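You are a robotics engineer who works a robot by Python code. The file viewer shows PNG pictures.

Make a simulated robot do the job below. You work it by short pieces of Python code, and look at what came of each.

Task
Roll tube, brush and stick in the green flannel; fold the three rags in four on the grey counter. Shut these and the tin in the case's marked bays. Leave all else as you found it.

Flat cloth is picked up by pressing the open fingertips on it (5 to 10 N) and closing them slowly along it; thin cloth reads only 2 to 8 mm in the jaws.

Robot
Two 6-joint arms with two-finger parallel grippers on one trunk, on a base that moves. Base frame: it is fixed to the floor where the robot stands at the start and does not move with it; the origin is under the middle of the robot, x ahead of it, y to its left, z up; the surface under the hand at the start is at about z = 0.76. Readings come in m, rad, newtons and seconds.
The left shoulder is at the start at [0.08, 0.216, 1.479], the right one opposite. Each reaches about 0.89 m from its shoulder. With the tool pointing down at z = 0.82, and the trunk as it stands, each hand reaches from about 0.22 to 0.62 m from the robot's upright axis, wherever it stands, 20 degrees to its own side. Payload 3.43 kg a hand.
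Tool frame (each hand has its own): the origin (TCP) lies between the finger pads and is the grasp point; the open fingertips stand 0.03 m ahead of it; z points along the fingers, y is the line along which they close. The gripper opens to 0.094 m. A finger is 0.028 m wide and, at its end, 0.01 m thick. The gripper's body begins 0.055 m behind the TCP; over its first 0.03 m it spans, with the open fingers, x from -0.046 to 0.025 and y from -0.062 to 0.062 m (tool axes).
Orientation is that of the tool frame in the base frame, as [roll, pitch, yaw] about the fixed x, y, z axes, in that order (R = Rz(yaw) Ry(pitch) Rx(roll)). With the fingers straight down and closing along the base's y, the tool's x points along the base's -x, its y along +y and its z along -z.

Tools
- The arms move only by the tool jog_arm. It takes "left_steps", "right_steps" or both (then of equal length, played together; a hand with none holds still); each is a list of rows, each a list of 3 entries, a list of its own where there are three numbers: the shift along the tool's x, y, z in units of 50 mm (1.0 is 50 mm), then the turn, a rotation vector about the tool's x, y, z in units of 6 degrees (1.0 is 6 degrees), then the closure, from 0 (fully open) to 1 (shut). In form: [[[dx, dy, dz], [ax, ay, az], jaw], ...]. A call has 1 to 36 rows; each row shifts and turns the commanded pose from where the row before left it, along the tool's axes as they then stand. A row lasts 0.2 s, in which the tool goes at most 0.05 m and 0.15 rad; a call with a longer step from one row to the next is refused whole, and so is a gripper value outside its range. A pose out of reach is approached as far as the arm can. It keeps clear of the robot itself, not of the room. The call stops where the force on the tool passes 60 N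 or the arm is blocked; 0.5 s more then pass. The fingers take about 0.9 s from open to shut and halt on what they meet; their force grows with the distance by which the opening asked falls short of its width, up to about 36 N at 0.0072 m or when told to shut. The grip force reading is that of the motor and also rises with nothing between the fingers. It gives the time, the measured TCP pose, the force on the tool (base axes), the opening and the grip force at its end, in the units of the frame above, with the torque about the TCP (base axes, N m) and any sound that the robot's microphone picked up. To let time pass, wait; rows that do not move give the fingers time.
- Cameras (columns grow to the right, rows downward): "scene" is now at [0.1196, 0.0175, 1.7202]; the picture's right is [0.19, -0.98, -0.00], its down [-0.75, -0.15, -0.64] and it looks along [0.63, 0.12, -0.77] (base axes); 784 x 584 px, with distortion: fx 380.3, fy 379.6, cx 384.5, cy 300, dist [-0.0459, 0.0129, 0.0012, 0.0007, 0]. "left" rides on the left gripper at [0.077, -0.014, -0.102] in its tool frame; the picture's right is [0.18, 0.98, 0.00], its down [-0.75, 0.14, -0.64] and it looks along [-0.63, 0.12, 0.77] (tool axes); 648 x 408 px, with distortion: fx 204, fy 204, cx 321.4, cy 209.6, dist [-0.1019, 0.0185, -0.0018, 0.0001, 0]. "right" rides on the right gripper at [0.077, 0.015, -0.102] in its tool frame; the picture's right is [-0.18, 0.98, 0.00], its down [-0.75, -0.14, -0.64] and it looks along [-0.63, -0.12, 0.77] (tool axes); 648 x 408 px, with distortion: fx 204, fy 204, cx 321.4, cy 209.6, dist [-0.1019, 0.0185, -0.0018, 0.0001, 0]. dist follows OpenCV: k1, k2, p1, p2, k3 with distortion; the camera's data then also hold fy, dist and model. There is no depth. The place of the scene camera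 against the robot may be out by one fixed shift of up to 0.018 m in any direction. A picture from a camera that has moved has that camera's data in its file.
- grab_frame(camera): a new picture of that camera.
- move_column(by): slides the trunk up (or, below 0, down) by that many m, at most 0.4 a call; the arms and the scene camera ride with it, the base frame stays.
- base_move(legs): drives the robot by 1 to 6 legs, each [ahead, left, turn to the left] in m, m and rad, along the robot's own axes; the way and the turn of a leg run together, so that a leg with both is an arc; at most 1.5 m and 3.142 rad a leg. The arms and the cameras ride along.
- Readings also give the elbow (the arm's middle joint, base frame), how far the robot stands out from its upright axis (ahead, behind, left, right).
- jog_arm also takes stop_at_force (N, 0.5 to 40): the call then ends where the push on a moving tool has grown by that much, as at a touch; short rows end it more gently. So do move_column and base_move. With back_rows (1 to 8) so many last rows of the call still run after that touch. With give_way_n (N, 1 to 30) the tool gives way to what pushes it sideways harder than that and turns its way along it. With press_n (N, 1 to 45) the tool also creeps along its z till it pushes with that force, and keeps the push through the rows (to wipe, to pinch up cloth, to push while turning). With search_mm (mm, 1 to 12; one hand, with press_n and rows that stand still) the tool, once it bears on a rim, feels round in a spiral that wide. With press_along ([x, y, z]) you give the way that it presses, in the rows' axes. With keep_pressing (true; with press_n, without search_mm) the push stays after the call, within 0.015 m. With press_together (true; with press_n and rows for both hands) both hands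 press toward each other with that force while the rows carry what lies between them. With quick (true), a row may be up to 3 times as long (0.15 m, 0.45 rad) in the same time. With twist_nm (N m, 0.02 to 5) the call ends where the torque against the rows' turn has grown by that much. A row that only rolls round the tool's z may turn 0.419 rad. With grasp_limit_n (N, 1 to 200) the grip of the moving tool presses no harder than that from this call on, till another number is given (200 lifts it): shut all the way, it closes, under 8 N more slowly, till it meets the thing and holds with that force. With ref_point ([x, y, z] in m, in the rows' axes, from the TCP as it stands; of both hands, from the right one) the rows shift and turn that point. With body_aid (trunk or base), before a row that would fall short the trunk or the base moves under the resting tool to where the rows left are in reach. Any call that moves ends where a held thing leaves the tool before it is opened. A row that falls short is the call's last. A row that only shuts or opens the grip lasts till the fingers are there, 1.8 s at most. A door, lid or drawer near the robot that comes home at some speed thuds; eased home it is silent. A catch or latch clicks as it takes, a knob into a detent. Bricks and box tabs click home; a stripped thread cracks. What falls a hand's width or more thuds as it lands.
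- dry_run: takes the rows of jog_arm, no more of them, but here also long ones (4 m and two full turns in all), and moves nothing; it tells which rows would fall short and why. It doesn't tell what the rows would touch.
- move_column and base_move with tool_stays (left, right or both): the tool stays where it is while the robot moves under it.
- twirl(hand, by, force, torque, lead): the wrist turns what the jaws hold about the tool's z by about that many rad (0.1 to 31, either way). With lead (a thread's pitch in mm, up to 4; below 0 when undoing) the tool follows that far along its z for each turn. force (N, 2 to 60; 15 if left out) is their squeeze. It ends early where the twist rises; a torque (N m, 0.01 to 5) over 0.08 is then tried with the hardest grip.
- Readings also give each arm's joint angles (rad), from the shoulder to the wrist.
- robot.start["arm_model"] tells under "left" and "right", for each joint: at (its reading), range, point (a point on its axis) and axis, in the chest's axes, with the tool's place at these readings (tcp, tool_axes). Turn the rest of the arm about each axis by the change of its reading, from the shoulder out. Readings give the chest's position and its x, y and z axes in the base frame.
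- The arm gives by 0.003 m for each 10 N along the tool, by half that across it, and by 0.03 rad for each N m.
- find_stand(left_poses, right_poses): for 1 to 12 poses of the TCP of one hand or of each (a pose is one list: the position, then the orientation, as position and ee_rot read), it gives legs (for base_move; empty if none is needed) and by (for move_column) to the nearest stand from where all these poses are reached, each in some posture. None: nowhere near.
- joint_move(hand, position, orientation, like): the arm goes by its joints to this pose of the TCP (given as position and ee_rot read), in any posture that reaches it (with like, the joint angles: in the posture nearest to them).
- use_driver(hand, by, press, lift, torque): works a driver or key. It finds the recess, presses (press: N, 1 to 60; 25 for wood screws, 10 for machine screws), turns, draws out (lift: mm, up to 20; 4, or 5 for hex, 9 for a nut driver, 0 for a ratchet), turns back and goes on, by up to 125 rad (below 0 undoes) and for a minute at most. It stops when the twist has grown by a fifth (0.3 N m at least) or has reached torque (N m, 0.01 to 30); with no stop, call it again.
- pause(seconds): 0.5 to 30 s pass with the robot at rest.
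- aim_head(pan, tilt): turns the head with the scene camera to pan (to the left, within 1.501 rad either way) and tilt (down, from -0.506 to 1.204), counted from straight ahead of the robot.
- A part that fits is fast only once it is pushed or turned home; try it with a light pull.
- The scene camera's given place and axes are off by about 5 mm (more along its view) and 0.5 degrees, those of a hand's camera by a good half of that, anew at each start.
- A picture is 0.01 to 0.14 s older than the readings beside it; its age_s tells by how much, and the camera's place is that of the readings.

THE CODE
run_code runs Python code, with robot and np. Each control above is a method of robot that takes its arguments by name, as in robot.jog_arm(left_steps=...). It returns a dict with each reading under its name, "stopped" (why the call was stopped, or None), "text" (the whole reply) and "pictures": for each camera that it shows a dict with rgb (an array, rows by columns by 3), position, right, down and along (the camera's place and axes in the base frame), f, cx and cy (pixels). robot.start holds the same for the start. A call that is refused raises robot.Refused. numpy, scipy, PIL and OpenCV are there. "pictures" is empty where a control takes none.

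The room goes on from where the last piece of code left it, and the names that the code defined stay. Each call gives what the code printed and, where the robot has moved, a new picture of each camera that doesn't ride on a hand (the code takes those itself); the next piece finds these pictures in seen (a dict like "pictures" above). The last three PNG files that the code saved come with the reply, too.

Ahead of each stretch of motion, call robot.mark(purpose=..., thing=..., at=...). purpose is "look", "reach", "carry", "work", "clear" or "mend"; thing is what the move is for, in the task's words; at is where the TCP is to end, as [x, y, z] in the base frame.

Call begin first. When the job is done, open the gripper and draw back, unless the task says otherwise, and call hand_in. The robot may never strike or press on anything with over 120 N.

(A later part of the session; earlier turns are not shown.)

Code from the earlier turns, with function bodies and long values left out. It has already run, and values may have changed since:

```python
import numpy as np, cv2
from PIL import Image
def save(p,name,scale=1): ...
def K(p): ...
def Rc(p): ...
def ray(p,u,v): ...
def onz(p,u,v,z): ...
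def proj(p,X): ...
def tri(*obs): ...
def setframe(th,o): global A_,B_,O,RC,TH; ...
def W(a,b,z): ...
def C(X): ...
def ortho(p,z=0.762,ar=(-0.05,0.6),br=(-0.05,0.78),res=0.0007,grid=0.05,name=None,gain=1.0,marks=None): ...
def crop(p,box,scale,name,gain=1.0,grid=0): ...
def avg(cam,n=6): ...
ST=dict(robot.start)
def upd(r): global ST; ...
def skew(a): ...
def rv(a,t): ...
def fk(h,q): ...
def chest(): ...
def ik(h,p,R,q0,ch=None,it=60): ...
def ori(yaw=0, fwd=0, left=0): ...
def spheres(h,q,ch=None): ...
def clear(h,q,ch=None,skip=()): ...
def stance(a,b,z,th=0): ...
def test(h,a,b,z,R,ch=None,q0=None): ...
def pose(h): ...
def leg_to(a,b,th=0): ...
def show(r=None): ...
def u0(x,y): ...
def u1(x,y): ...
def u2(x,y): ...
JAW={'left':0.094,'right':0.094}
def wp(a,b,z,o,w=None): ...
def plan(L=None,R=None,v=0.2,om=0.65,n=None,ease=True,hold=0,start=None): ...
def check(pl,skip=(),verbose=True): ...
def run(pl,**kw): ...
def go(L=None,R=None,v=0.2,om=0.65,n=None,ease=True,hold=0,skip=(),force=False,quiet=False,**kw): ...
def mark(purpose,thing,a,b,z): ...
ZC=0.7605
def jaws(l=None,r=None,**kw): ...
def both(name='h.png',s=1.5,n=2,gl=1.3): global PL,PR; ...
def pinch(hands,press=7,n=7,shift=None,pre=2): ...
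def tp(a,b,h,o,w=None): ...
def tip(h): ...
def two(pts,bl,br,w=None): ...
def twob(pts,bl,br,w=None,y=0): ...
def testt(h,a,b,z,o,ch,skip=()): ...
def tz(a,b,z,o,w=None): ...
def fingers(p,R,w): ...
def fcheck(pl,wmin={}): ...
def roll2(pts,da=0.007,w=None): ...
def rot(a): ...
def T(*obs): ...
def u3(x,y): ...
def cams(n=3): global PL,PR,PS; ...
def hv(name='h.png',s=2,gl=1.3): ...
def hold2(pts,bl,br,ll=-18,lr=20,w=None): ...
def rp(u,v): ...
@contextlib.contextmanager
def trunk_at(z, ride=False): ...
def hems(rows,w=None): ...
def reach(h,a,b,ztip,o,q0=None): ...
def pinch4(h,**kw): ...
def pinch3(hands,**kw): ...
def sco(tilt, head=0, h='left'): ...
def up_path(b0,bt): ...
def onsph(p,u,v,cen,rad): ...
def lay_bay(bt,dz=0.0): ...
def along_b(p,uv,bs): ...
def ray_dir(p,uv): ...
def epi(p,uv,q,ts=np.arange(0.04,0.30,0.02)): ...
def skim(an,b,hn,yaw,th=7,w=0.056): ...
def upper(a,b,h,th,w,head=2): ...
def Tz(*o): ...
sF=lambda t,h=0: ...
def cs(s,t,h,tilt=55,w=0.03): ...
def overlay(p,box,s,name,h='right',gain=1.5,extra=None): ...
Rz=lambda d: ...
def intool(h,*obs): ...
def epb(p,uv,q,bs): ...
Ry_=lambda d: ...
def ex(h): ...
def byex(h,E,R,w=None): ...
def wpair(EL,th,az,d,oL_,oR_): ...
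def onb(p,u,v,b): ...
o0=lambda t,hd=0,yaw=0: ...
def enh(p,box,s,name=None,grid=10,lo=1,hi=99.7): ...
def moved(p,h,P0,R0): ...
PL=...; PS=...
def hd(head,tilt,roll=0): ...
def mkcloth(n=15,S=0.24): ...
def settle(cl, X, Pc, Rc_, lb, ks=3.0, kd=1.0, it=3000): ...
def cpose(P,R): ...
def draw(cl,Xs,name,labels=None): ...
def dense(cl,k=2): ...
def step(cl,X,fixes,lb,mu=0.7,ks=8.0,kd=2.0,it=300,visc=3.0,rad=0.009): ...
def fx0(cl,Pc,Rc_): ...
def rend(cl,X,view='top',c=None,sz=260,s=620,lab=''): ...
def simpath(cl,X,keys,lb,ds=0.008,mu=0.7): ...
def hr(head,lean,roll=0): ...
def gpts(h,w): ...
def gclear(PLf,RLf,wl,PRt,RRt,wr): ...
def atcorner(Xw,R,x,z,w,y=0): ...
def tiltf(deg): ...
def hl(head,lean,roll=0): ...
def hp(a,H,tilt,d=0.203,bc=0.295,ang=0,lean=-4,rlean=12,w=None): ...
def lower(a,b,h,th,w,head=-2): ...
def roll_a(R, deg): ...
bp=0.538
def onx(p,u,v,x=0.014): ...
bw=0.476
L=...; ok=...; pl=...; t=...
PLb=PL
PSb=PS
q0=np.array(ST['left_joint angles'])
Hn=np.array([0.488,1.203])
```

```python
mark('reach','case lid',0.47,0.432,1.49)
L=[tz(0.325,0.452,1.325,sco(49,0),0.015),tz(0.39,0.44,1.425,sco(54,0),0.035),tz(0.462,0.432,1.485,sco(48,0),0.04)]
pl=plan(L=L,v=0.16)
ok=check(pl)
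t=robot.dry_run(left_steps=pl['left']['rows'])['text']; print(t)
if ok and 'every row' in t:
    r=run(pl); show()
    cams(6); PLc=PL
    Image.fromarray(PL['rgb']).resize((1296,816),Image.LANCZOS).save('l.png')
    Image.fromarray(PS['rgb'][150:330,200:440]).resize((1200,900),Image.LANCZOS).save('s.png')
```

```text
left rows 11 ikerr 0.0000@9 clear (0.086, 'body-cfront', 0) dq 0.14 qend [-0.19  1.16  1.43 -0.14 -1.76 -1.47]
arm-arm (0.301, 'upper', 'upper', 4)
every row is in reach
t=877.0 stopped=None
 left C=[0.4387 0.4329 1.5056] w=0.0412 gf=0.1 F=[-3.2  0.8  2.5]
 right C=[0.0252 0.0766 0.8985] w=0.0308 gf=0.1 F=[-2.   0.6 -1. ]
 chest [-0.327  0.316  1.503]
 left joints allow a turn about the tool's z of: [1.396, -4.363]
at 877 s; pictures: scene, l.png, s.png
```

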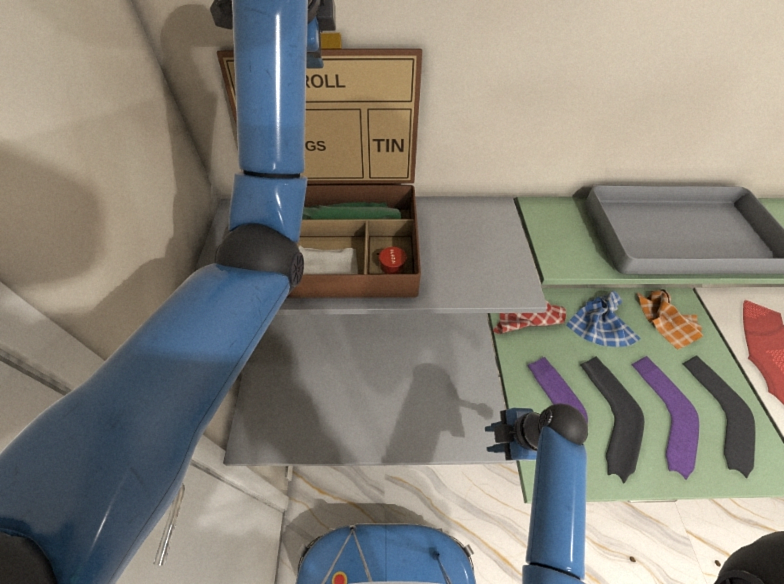

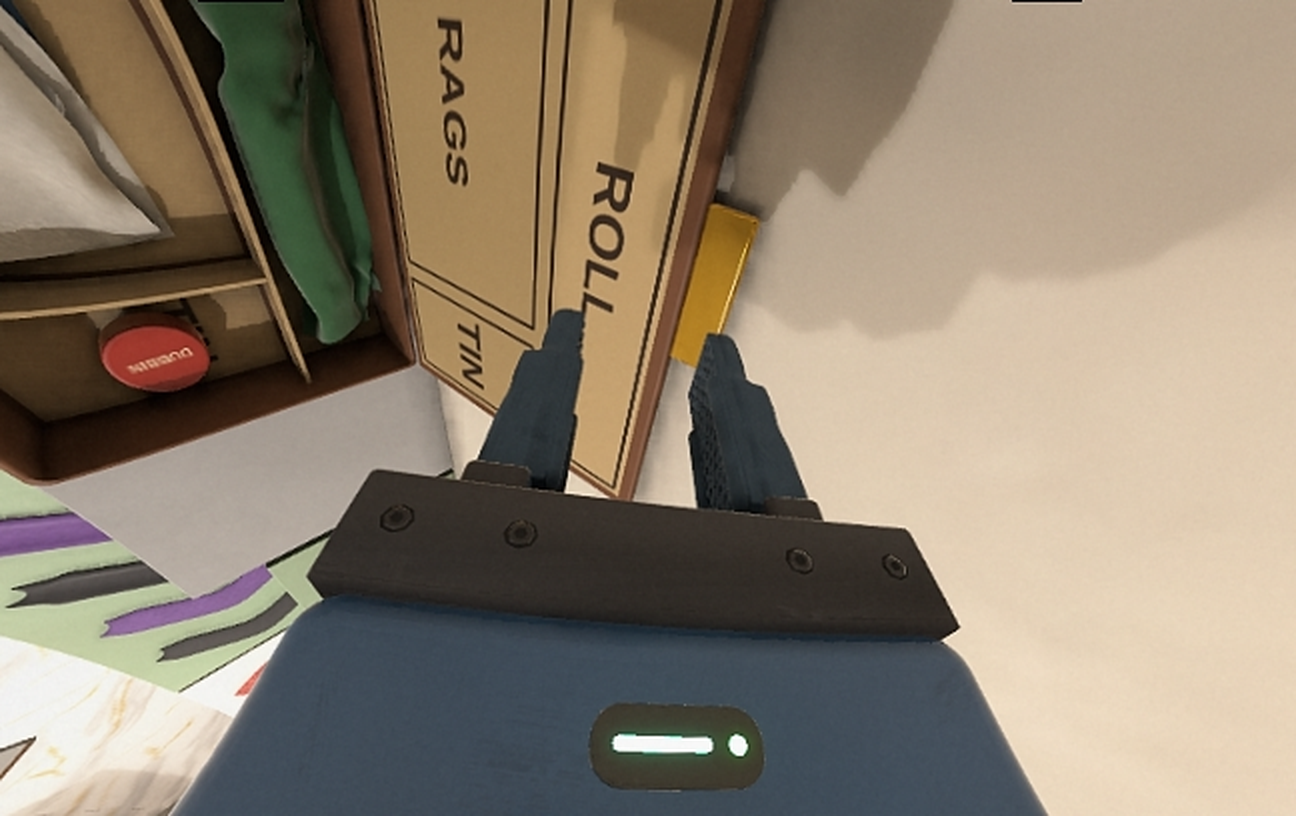

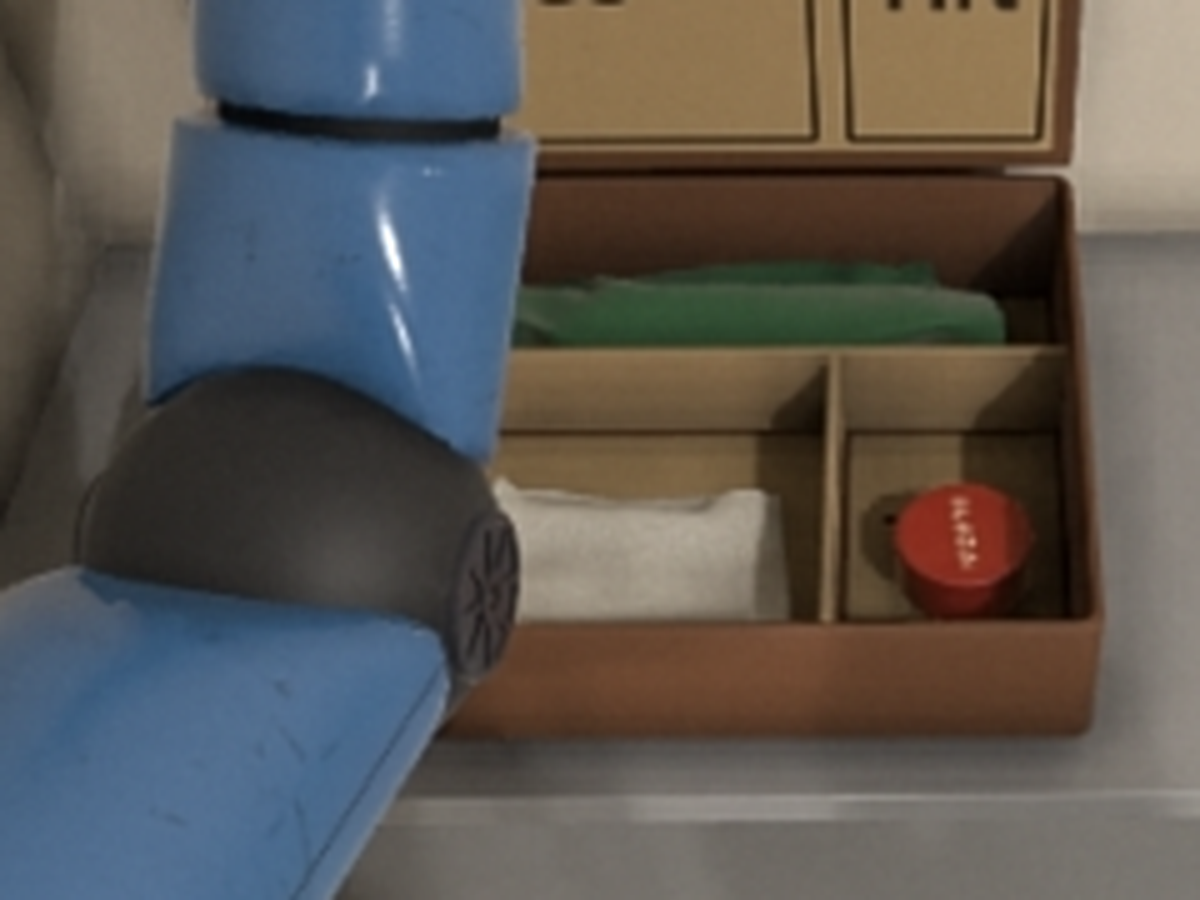

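```python
enh(PLc,(310,60,410,200),7,'l.png')
enh(PLc,(180,150,340,260),7,'l2.png')
```

```text
at 877 s; pictures: l.png, l2.png
```

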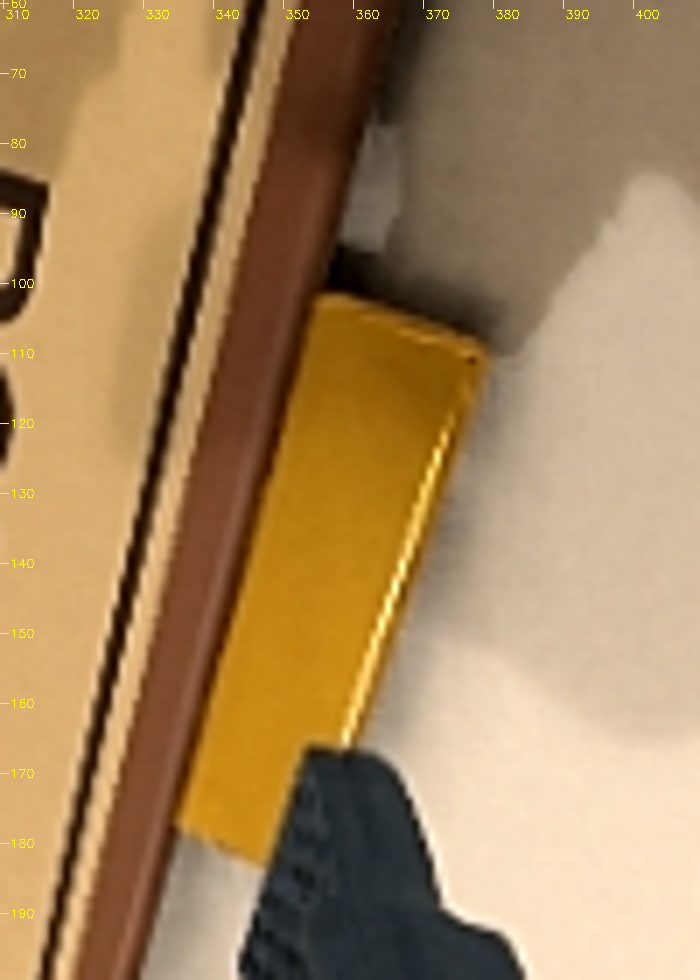

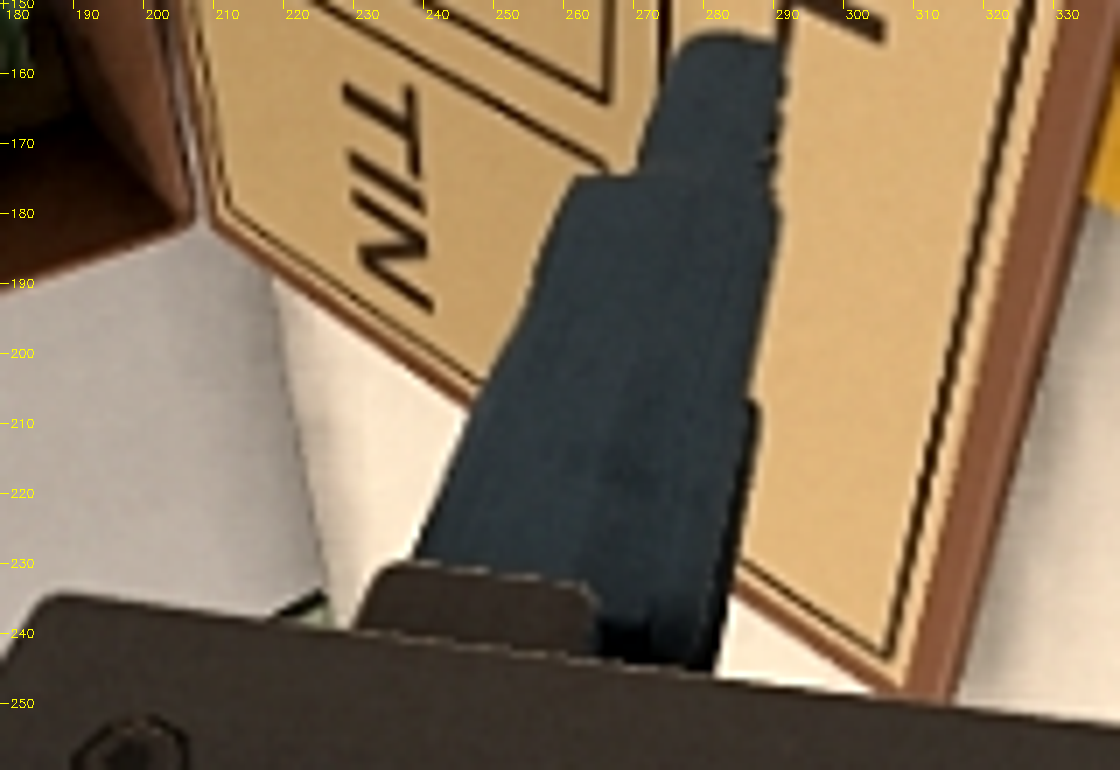

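```python
print('tab TL',Tz((PSb,294,33.3),(PLc,377,111)))
print('tab BL',Tz((PSb,295,48.5),(PLc,354,102)))
print('tab BR',Tz((PSb,341,48),(PLc,335,177.5)),Tz((PLb,579,291),(PLc,335,177.5)),Tz((PLb,579,291),(PSb,341,48)))
print('tab TR',Tz((PLb,605,306),(PSb,339.3,32.5)))
print('label corner TR',Tz((PLc,306,243.3),(PSb,411.5,59.5)))
print('wall foot L',[C(onz(PLc,u,v,1.13)).round(4) for u,v in((218.5,190),(222,212),(226,233))])
print('wall foot S',[C(onz(PSb,u,v,1.13)).round(4) for u,v in((425,196.5),(470,196.5),(510,196.8),(230,198.5))])
print('rim corner',C(onz(PLc,207,181,1.203)).round(4),C(onz(PSb,414,185,1.203)).round(4))
enh(PSb,(395,40,435,70),20,'s.png'); enh(PSb,(395,170,445,210),16,'s2.png')
print(C(PLc['position']))
```

```text
tab TL (array([0.531, 0.474, 1.483]), [0.0032, 0.0032])
tab BL (array([0.522, 0.475, 1.463]), [0.0029, 0.0029])
tab BR (array([0.528, 0.395, 1.461]), [0.0027, 0.0027]) (array([0.521, 0.4  , 1.462]), [0.0004, 0.0004]) (array([0.529, 0.395, 1.464]), [0.0015, 0.0015])
tab TR (array([0.533, 0.395, 1.486]), [0.0004, 0.0004])
label corner TR (array([0.521, 0.27 , 1.445]), [0.0021, 0.0021])
wall foot L [array([0.5319, 0.1765, 1.13  ]), array([0.5318, 0.1009, 1.13  ]), array([0.5332, 0.0133, 1.13  ])]
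wall foot S [array([0.534 , 0.2181, 1.13  ]), array([0.5348, 0.1075, 1.13  ]), array([0.5348, 0.0086, 1.13  ]), array([0.5292, 0.6978, 1.13  ])]
rim corner [0.4815 0.2629 1.203 ] [0.4836 0.2519 1.203 ]
[0.35322715 0.50999547 1.5624    ]
at 877 s; pictures: s.png, s2.png
```

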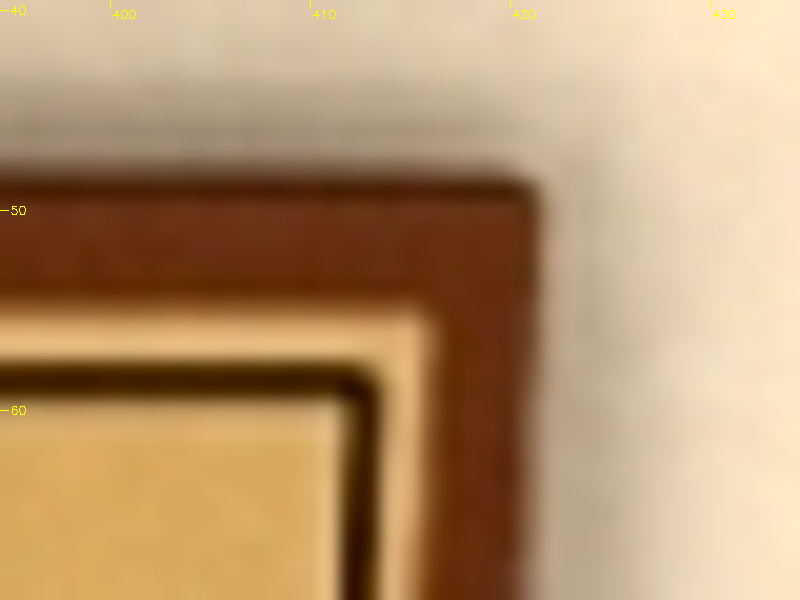

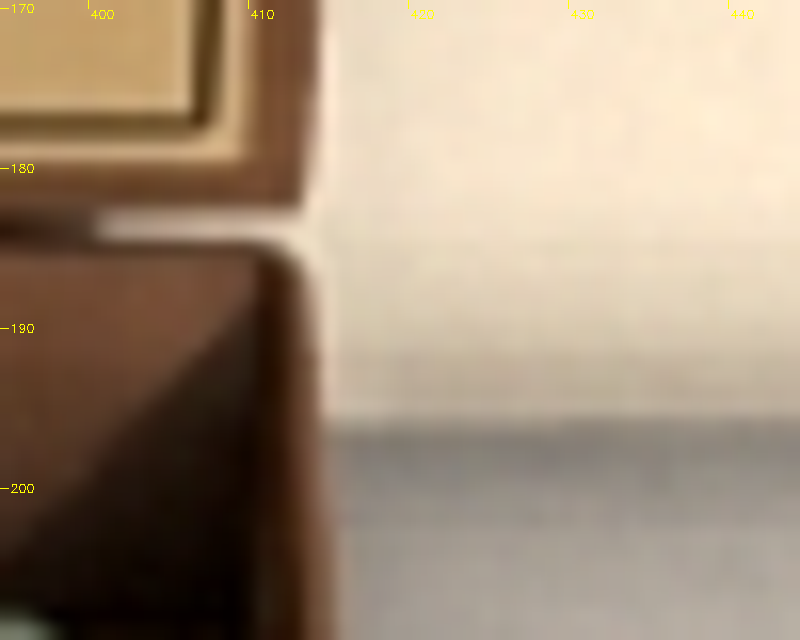

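```python
def UF(a,z,t,w,b=0.434):
    # pose by the upper finger's inner tip edge
    y=np.array([np.cos(np.radians(t)),np.sin(np.radians(t))])
    return tz(a-w/2*y[0],b,z-w/2*y[1],sco(t,0),w)
def U_():
    P,R=pose('left'); w=ST['left_gripper_width']
    return C(P+0.03*R[:,2]+w/2*R[:,1]).round(4),C(P+0.03*R[:,2]-w/2*R[:,1]).round(4)
mark('reach','case lid',0.495,0.434,1.48)
pl=plan(L=[UF(0.511,1.496,70,0.046)],v=0.07,om=0.45)
ok=check(pl)
t=robot.dry_run(left_steps=pl['left']['rows'])['text']; print(t)
if ok and 'every row' in t:
    r=run(pl); show(); print(U_())
    cams(6); PLd=PL
    Image.fromarray(PL['rgb']).resize((1296,816),Image.LANCZOS).save('l.png')
    enh(PLd,(270,60,420,220),6,'l2.png')
```

```text
left rows 6 ikerr 0.0000@4 clear (0.067, 'body-lid', 6) dq 0.11 qend [-0.19  0.96  1.53 -0.18 -1.28 -1.46]
arm-arm (0.304, 'upper', 'upper', 6)
every row is in reach
t=878.6 stopped=None
 left C=[0.4751 0.4338 1.4848] w=0.0442 gf=0.0 F=[-3.9 -0.9  2.4]
 right C=[0.0252 0.0766 0.8984] w=0.0308 gf=0.1 F=[-2.1  0.5 -1. ]
 chest [-0.327  0.316  1.503]
 left joints allow a turn about the tool's z of: [1.396, -4.363]
(array([0.5108, 0.4335, 1.4952]), array([0.4956, 0.4338, 1.4537]))
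at 879 s; pictures: scene, l.png, l2.png
```

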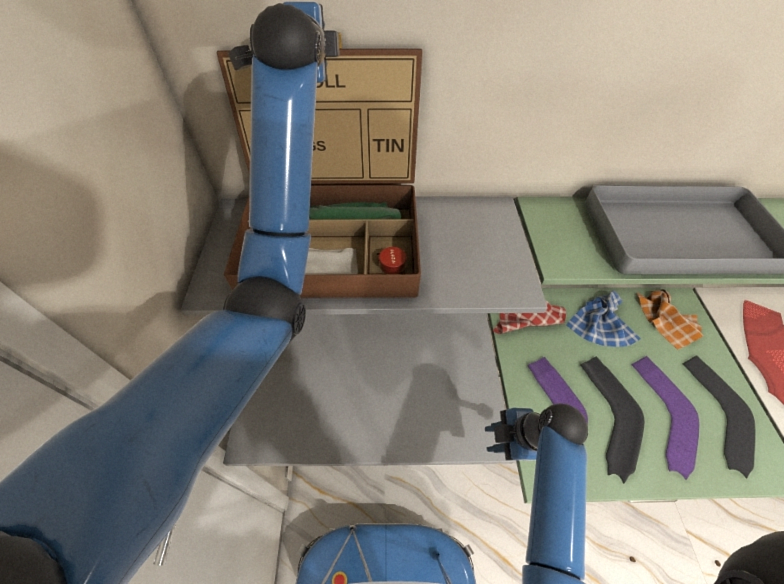

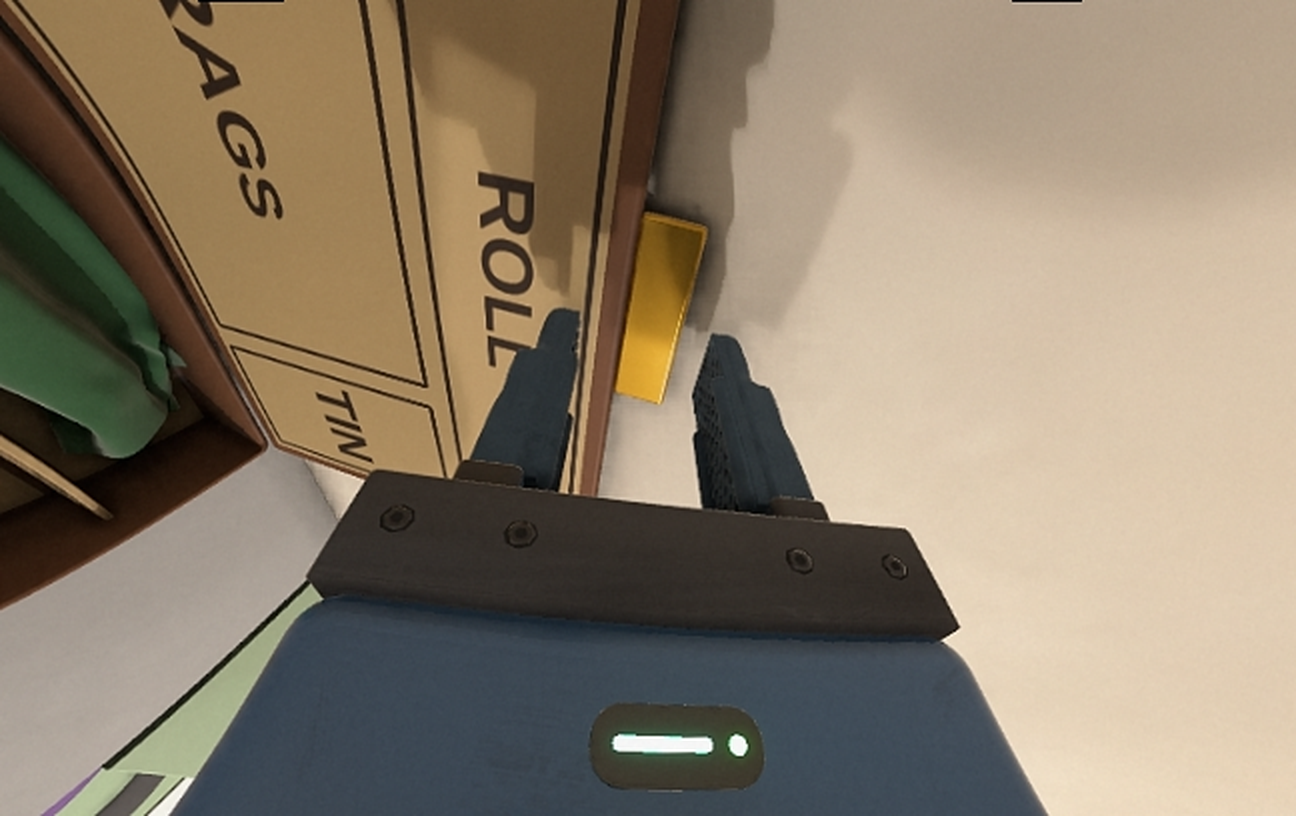

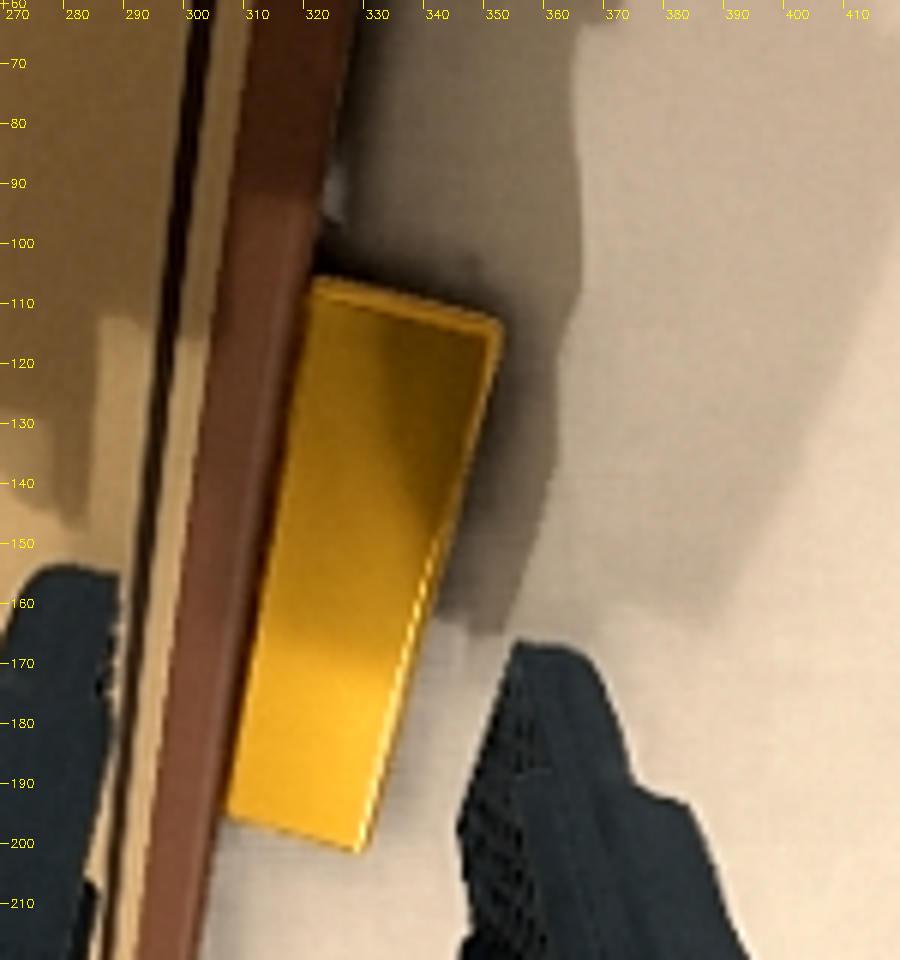

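```python
def Tz4(*o):
    X,e=tri(*o); return C(X).round(4),e
print('TL front',Tz4((PLc,377.3,110.7),(PLd,351.3,114.5)))
print('TL sil',Tz4((PLc,379,109.5),(PLd,353,112.8)))
print('BL',Tz4((PLc,354.3,102.7),(PLd,321,108)))
print('BR',Tz4((PLc,335,177.5),(PLd,307.3,195.3)))
print('TR',Tz4((PLb,605,306),(PLd,330,201.5)),Tz4((PSb,339.3,32.5),(PLd,330,201.5)))
print(C(PLd['position']))
P_,R_=pose('left')
print('finger pts',[onx(PLd,u,v) for u,v in((355.5,166.5),(364,167.5),(369,172),(375,190),(289,155),(277,153.8),(272,158))])
print('top edge at b',[onb(PLd,u,v,b)+[0,0,ZC] for u,v,b in((353,113.5,0.474),(330.5,201.5,0.394),(353,113.5,0.476),(330.5,201.5,0.396))])
enh(PLd,(310,95,365,130),18,'l.png')
```

```text
TL front (array([0.5292, 0.4753, 1.4805]), [0.0002, 0.0002])
TL sil (array([0.5302, 0.4766, 1.4812]), [0.0002, 0.0002])
BL (array([0.5246, 0.4753, 1.4587]), [0.0001, 0.0001])
BR (array([0.5242, 0.3968, 1.4598]), [0.0, 0.0])
TR (array([0.5234, 0.3998, 1.4825]), [0.0, 0.0]) (array([0.5318, 0.3946, 1.4836]), [0.0026, 0.0026])
[0.37514689 0.51123029 1.5071    ]
finger pts [array([0.014 , 0.0224, 0.0279]), array([0.014 , 0.0288, 0.0288]), array([0.014 , 0.0315, 0.0232]), array([0.014 , 0.0312, 0.001 ]), array([ 0.014 , -0.0247,  0.0281]), array([ 0.014 , -0.0327,  0.0269]), array([ 0.014 , -0.0348,  0.0198])]
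top edge at b [array([0.5406, 0.474 , 1.4796]), array([0.5315, 0.394 , 1.4816]), array([0.5317, 0.476 , 1.4811]), array([0.5288, 0.396 , 1.4821])]
at 879 s; pictures: l.png
```

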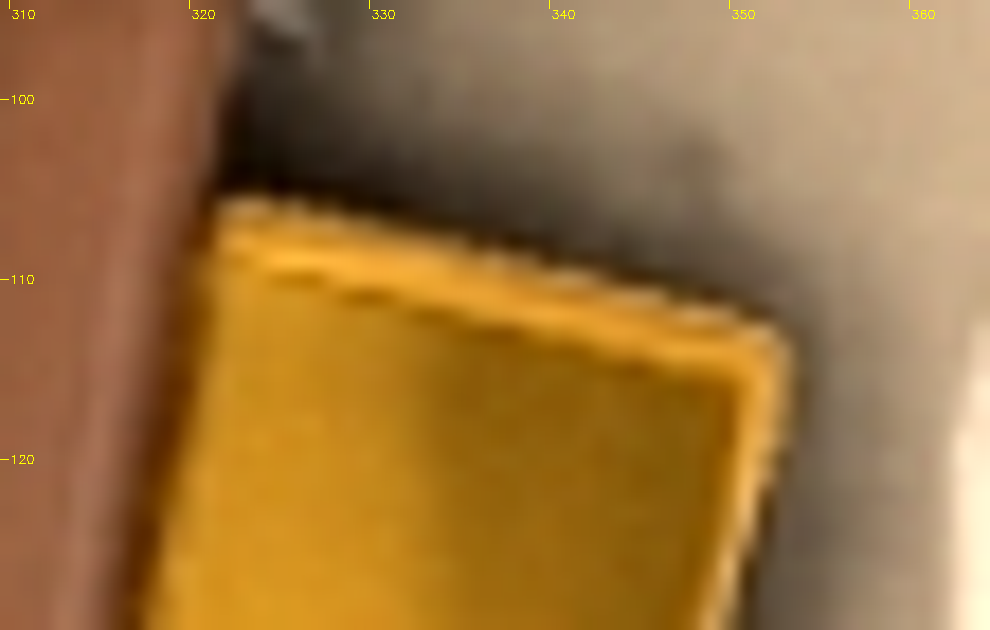

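```python
pl1=plan(L=[UF(0.526,1.488,65,0.05)],n=3,ease=False)
st={'left':(pl1['left']['P'][-1],pl1['left']['R'][-1])}
j0=JAW['left']; JAW['left']=0.05
pl2=plan(L=[UF(0.537,1.4875,65,0.05)],n=8,ease=False,start=st); JAW['left']=j0
rows=pl1['left']['rows']+pl2['left']['rows']
t=robot.dry_run(left_steps=rows)['text']; print(t)
if 'every row' in t:
    r=upd(robot.jog_arm(left_steps=rows,stop_at_force=5)); JAW['left']=0.05; show(); print(U_())
    cams(6); PLe=PL
    enh(PL,(270,80,420,240),6,'l2.png')
```

```text
every row is in reach
t=880.9 stopped=stopped in row 9 (left hand): the force on the tool changed by as much as was asked; the commanded pose now lies on the row's line, as far along as the tool got
 left C=[0.4913 0.4333 1.4774] w=0.0503 gf=0.1 F=[-7.9 -1.   2.8]
 right C=[0.0245 0.0766 0.8988] w=0.0308 gf=0.1 F=[ 0.2 -0.2 -1.7]
 chest [-0.329  0.317  1.503]
 left joints allow a turn about the tool's z of: [1.571, -4.363]
 stopped in row 9 (left hand): the force on the tool changed by as much as was asked; the commanded pose now lies on the row's line, as far along as the tool got
(array([0.5291, 0.4335, 1.4876]), array([0.5079, 0.4334, 1.442 ]))
at 881 s; pictures: scene, l2.png
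```

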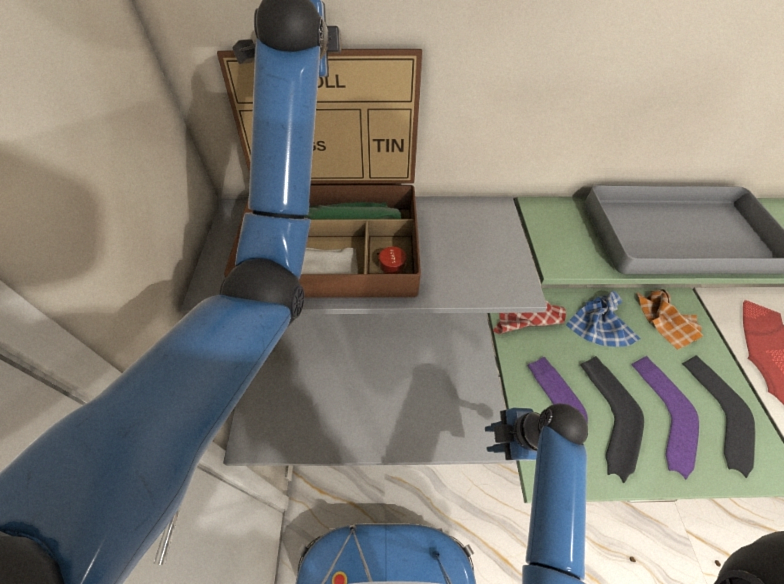

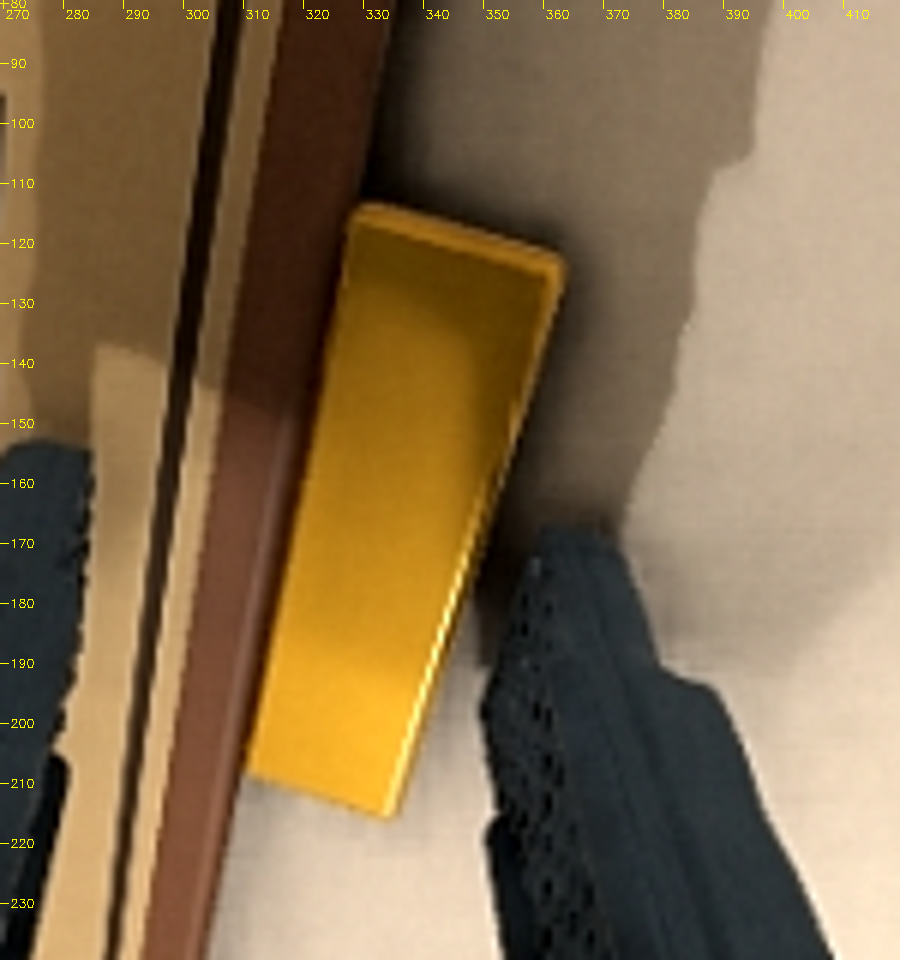

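```python
mark('work','case lid',0.492,0.434,1.47)
def seq(parts):
    rows=[];st=None;j0=JAW['left'];pls=[]
    for L,n in parts:
        p_=plan(L=L,n=n,ease=False,start=st); pls.append(p_)
        st={'left':(p_['left']['P'][-1],p_['left']['R'][-1])}; JAW['left']=p_['left']['J'][-1]
        rows+=p_['left']['rows']
    JAW['left']=j0
    return rows,pls
rows,pls=seq([([UF(0.5283,1.486,71,0.05)],2)])
rows2,_=seq([([UF(0.5283,1.486,71,0.05)],2),([UF(0.5286,1.476,71,0.05)],9)])
t=robot.dry_run(left_steps=rows2)['text']; print(t)
if 'every row' in t:
    r=upd(robot.jog_arm(left_steps=rows)); show(); print(U_())
    rows,_=seq([([UF(0.5286,1.476,71,0.05)],9)])
    r=upd(robot.jog_arm(left_steps=rows,stop_at_force=6)); show(); print(U_())
    cams(4); PLf=PL
    enh(PL,(270,80,420,240),6,'l2.png')
```

```text
every row is in reach
t=881.7 stopped=None
 left C=[0.4935 0.4343 1.4722] w=0.0508 gf=0.1 F=[-3.1 -1.9  4.3]
 right C=[0.0252 0.0764 0.8984] w=0.0308 gf=0.1 F=[-0.3  0.1 -0.9]
 chest [-0.327  0.316  1.503]
 left joints allow a turn about the tool's z of: [1.571, -4.363]
(array([0.5301, 0.4341, 1.4866]), array([0.5137, 0.4342, 1.4385]))
t=883.9 stopped=stopped in row 9 (left hand): the force on the tool changed by as much as was asked; the commanded pose now lies on the row's line, as far along as the tool got
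 left C=[0.4927 0.4346 1.4682] w=0.0511 gf=1.0 F=[-2.5 -0.1  5.1]
 right C=[0.0251 0.0765 0.8985] w=0.0308 gf=0.1 F=[-0.3  0.1 -0.9]
 chest [-0.328  0.316  1.503]
 left joints allow a turn about the tool's z of: [1.571, -4.363]
 stopped in row 9 (left hand): the force on the tool changed by as much as was asked; the commanded pose now lies on the row's line, as far along as the tool got
(array([0.5294, 0.4345, 1.4826]), array([0.5128, 0.4344, 1.4343]))
at 884 s; pictures: scene, l2.png
```

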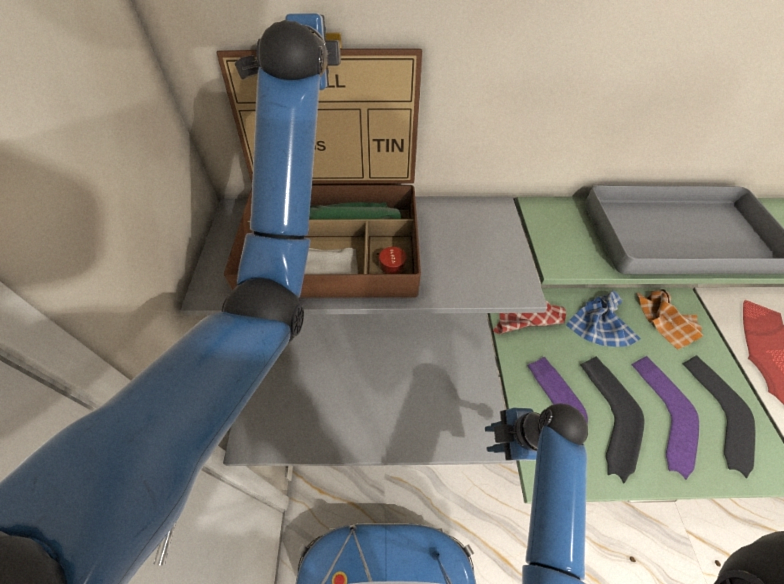

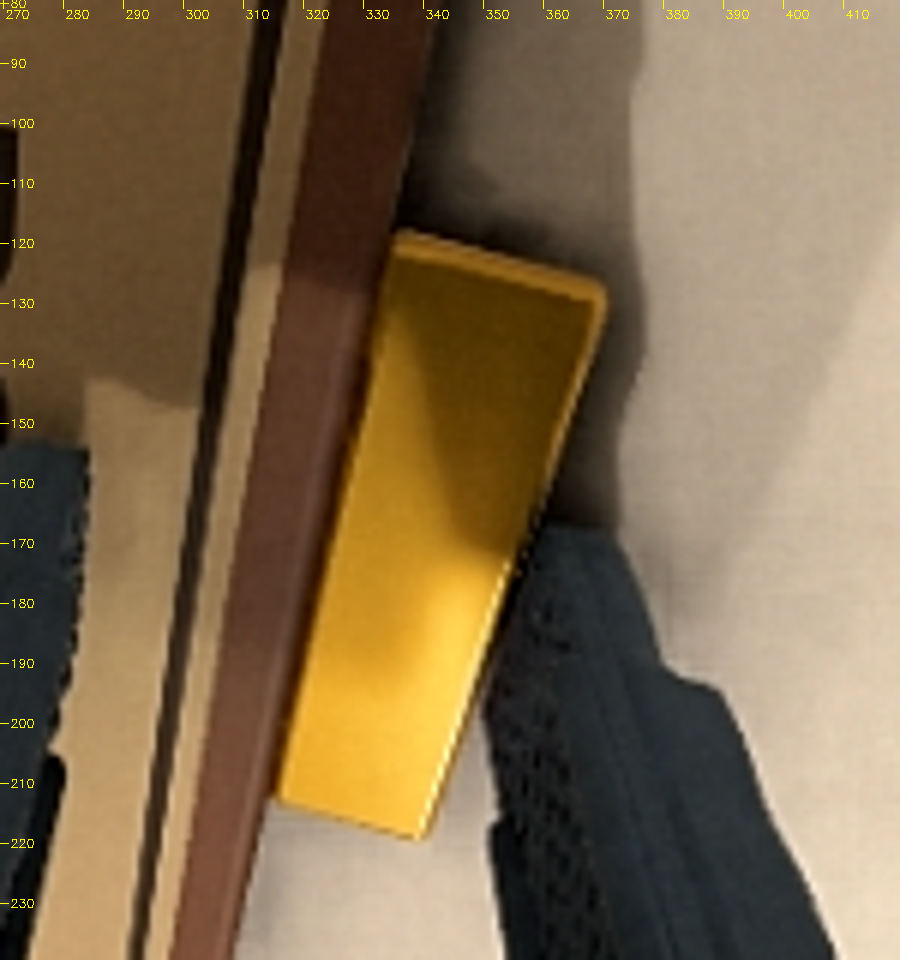

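```python
Hn=np.array([0.488,1.203])
u0=U_()[0]; Rr=np.hypot(u0[0]-Hn[0],u0[2]-Hn[1]); print(Rr)
def arcU(a,dr): return Hn[1]+np.sqrt((Rr+dr)**2-(a-Hn[0])**2)
rows,_=seq([([UF(u0[0],arcU(u0[0],-0.0035),71,0.05)],2),([UF(u0[0]-0.003,arcU(u0[0]-0.003,-0.0035),71,0.05)],1),([UF(0.515,arcU(0.515,-0.0035),71,0.05),UF(0.502,arcU(0.502,-0.0035),70,0.05)],4)])
t=robot.dry_run(left_steps=rows)['text']; print(t)
if 'every row' in t:
    r=upd(robot.jog_arm(left_steps=rows)); show(); print(U_())
    cams(4); PLg=PL
    enh(PL,(270,80,420,240),6,'l2.png')
    Image.fromarray(PL['rgb']).resize((1296,816),Image.LANCZOS).save('l.png')
```

```text
0.2826484034980561
every row is in reach
t=885.7 stopped=None
 left C=[0.4638 0.4343 1.471 ] w=0.0517 gf=2.4 F=[0.5 0.6 9.1]
 right C=[0.0244 0.0765 0.8987] w=0.0308 gf=0.0 F=[-0.3  0.1 -0.9]
 chest [-0.329  0.316  1.503]
 left joints allow a turn about the tool's z of: [1.571, -4.363]
(array([0.5007, 0.4345, 1.4854]), array([0.4836, 0.4344, 1.4367]))
at 886 s; pictures: scene, l2.png, l.png
```

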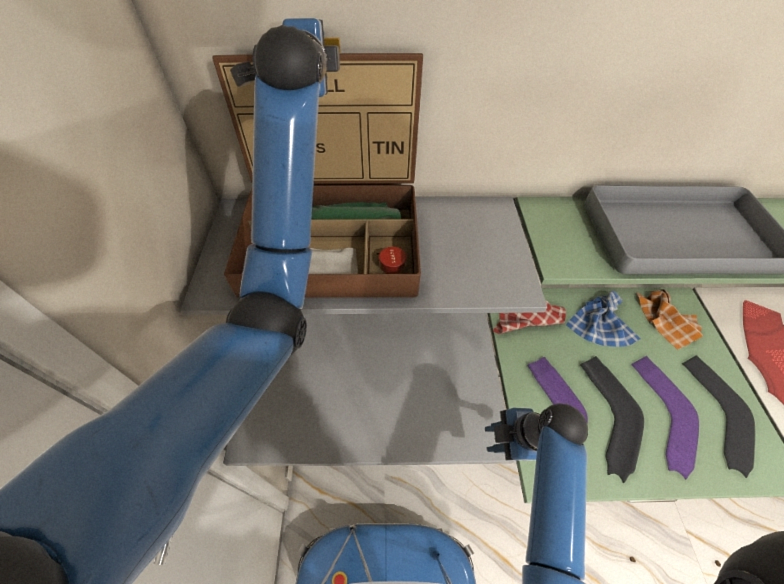

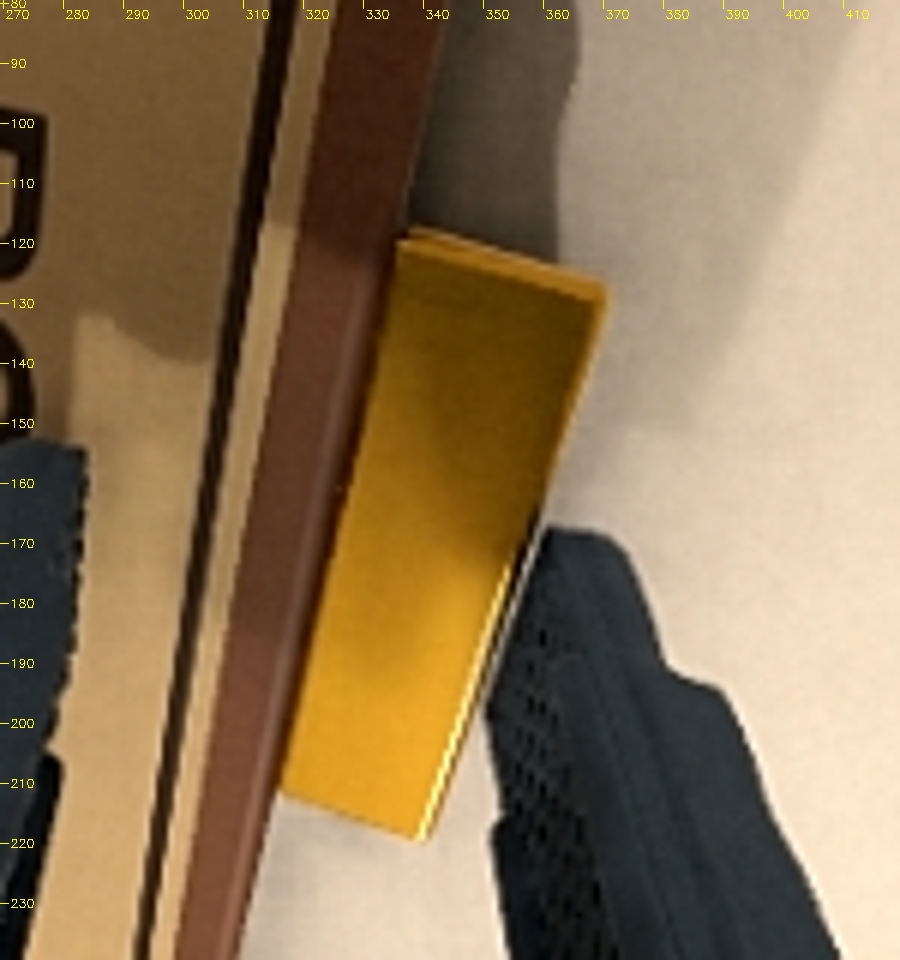

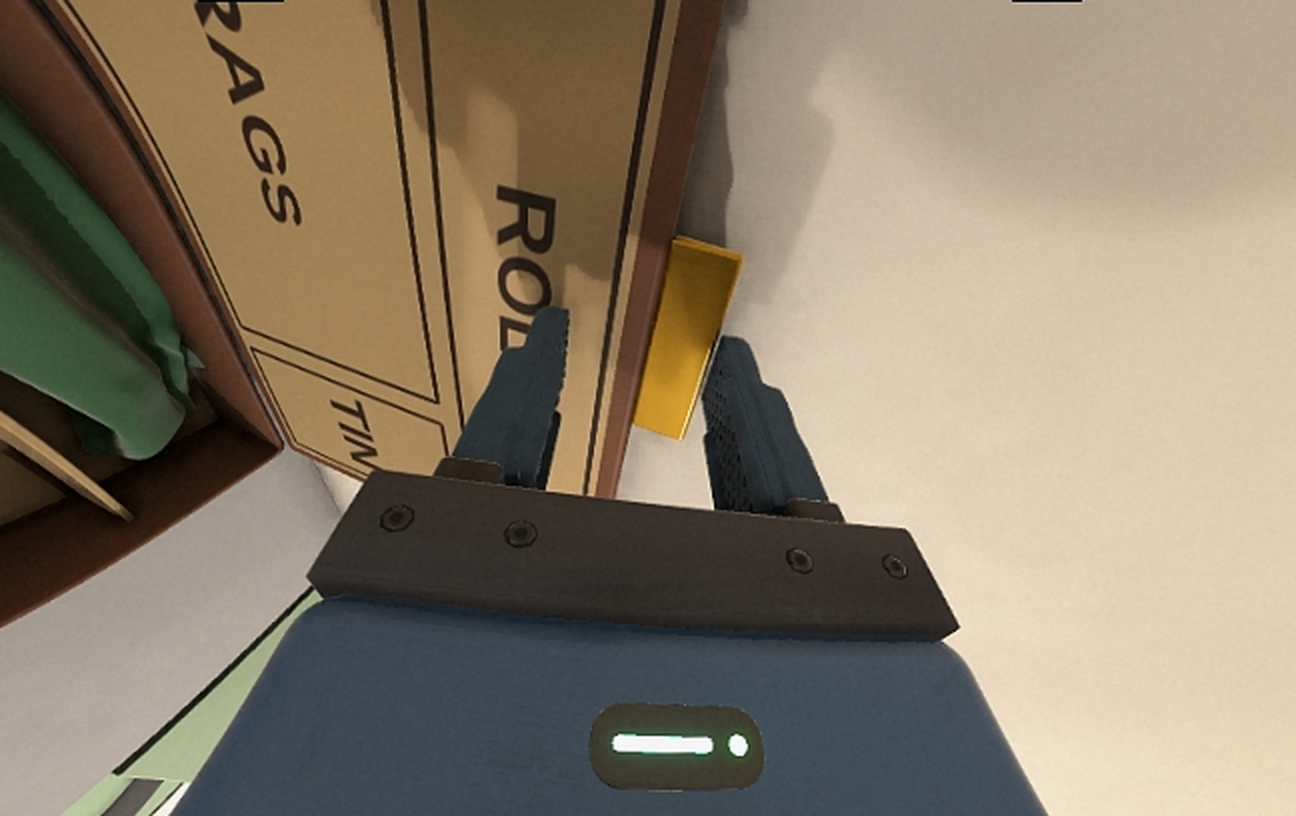

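```python
rows,_=seq([([UF(0.496,arcU(0.496,-0.0033),70,0.05)],1),([UF(0.482,arcU(0.482,-0.0033),68.5,0.05),UF(0.468,arcU(0.468,-0.0033),67,0.05)],3),([UF(0.463,arcU(0.463,-0.003),66.5,0.05)],1),([UF(0.466,arcU(0.463,0.004),64,0.05)],2)])
t=robot.dry_run(left_steps=rows)['text']; print(t)
if 'every row' in t:
    r=upd(robot.jog_arm(left_steps=rows)); show(); print(U_())
    cams(4); PLh=PL
    enh(PL,(270,80,420,240),6,'l2.png')
    Image.fromarray(PL['rgb']).resize((1296,816),Image.LANCZOS).save('l.png')
```

```text
every row is in reach
t=887.7 stopped=None
 left C=[0.4297 0.4334 1.4763] w=0.0509 gf=0.2 F=[-2.9 -0.8  1.4]
 right C=[0.0251 0.0764 0.8987] w=0.0308 gf=0.1 F=[-0.4  2.2 -2.3]
 chest [-0.328  0.316  1.503]
 left joints allow a turn about the tool's z of: [1.396, -4.363]
(array([0.468 , 0.4335, 1.4854]), array([0.445 , 0.4334, 1.44  ]))
at 888 s; pictures: scene, l2.png, l.png
```

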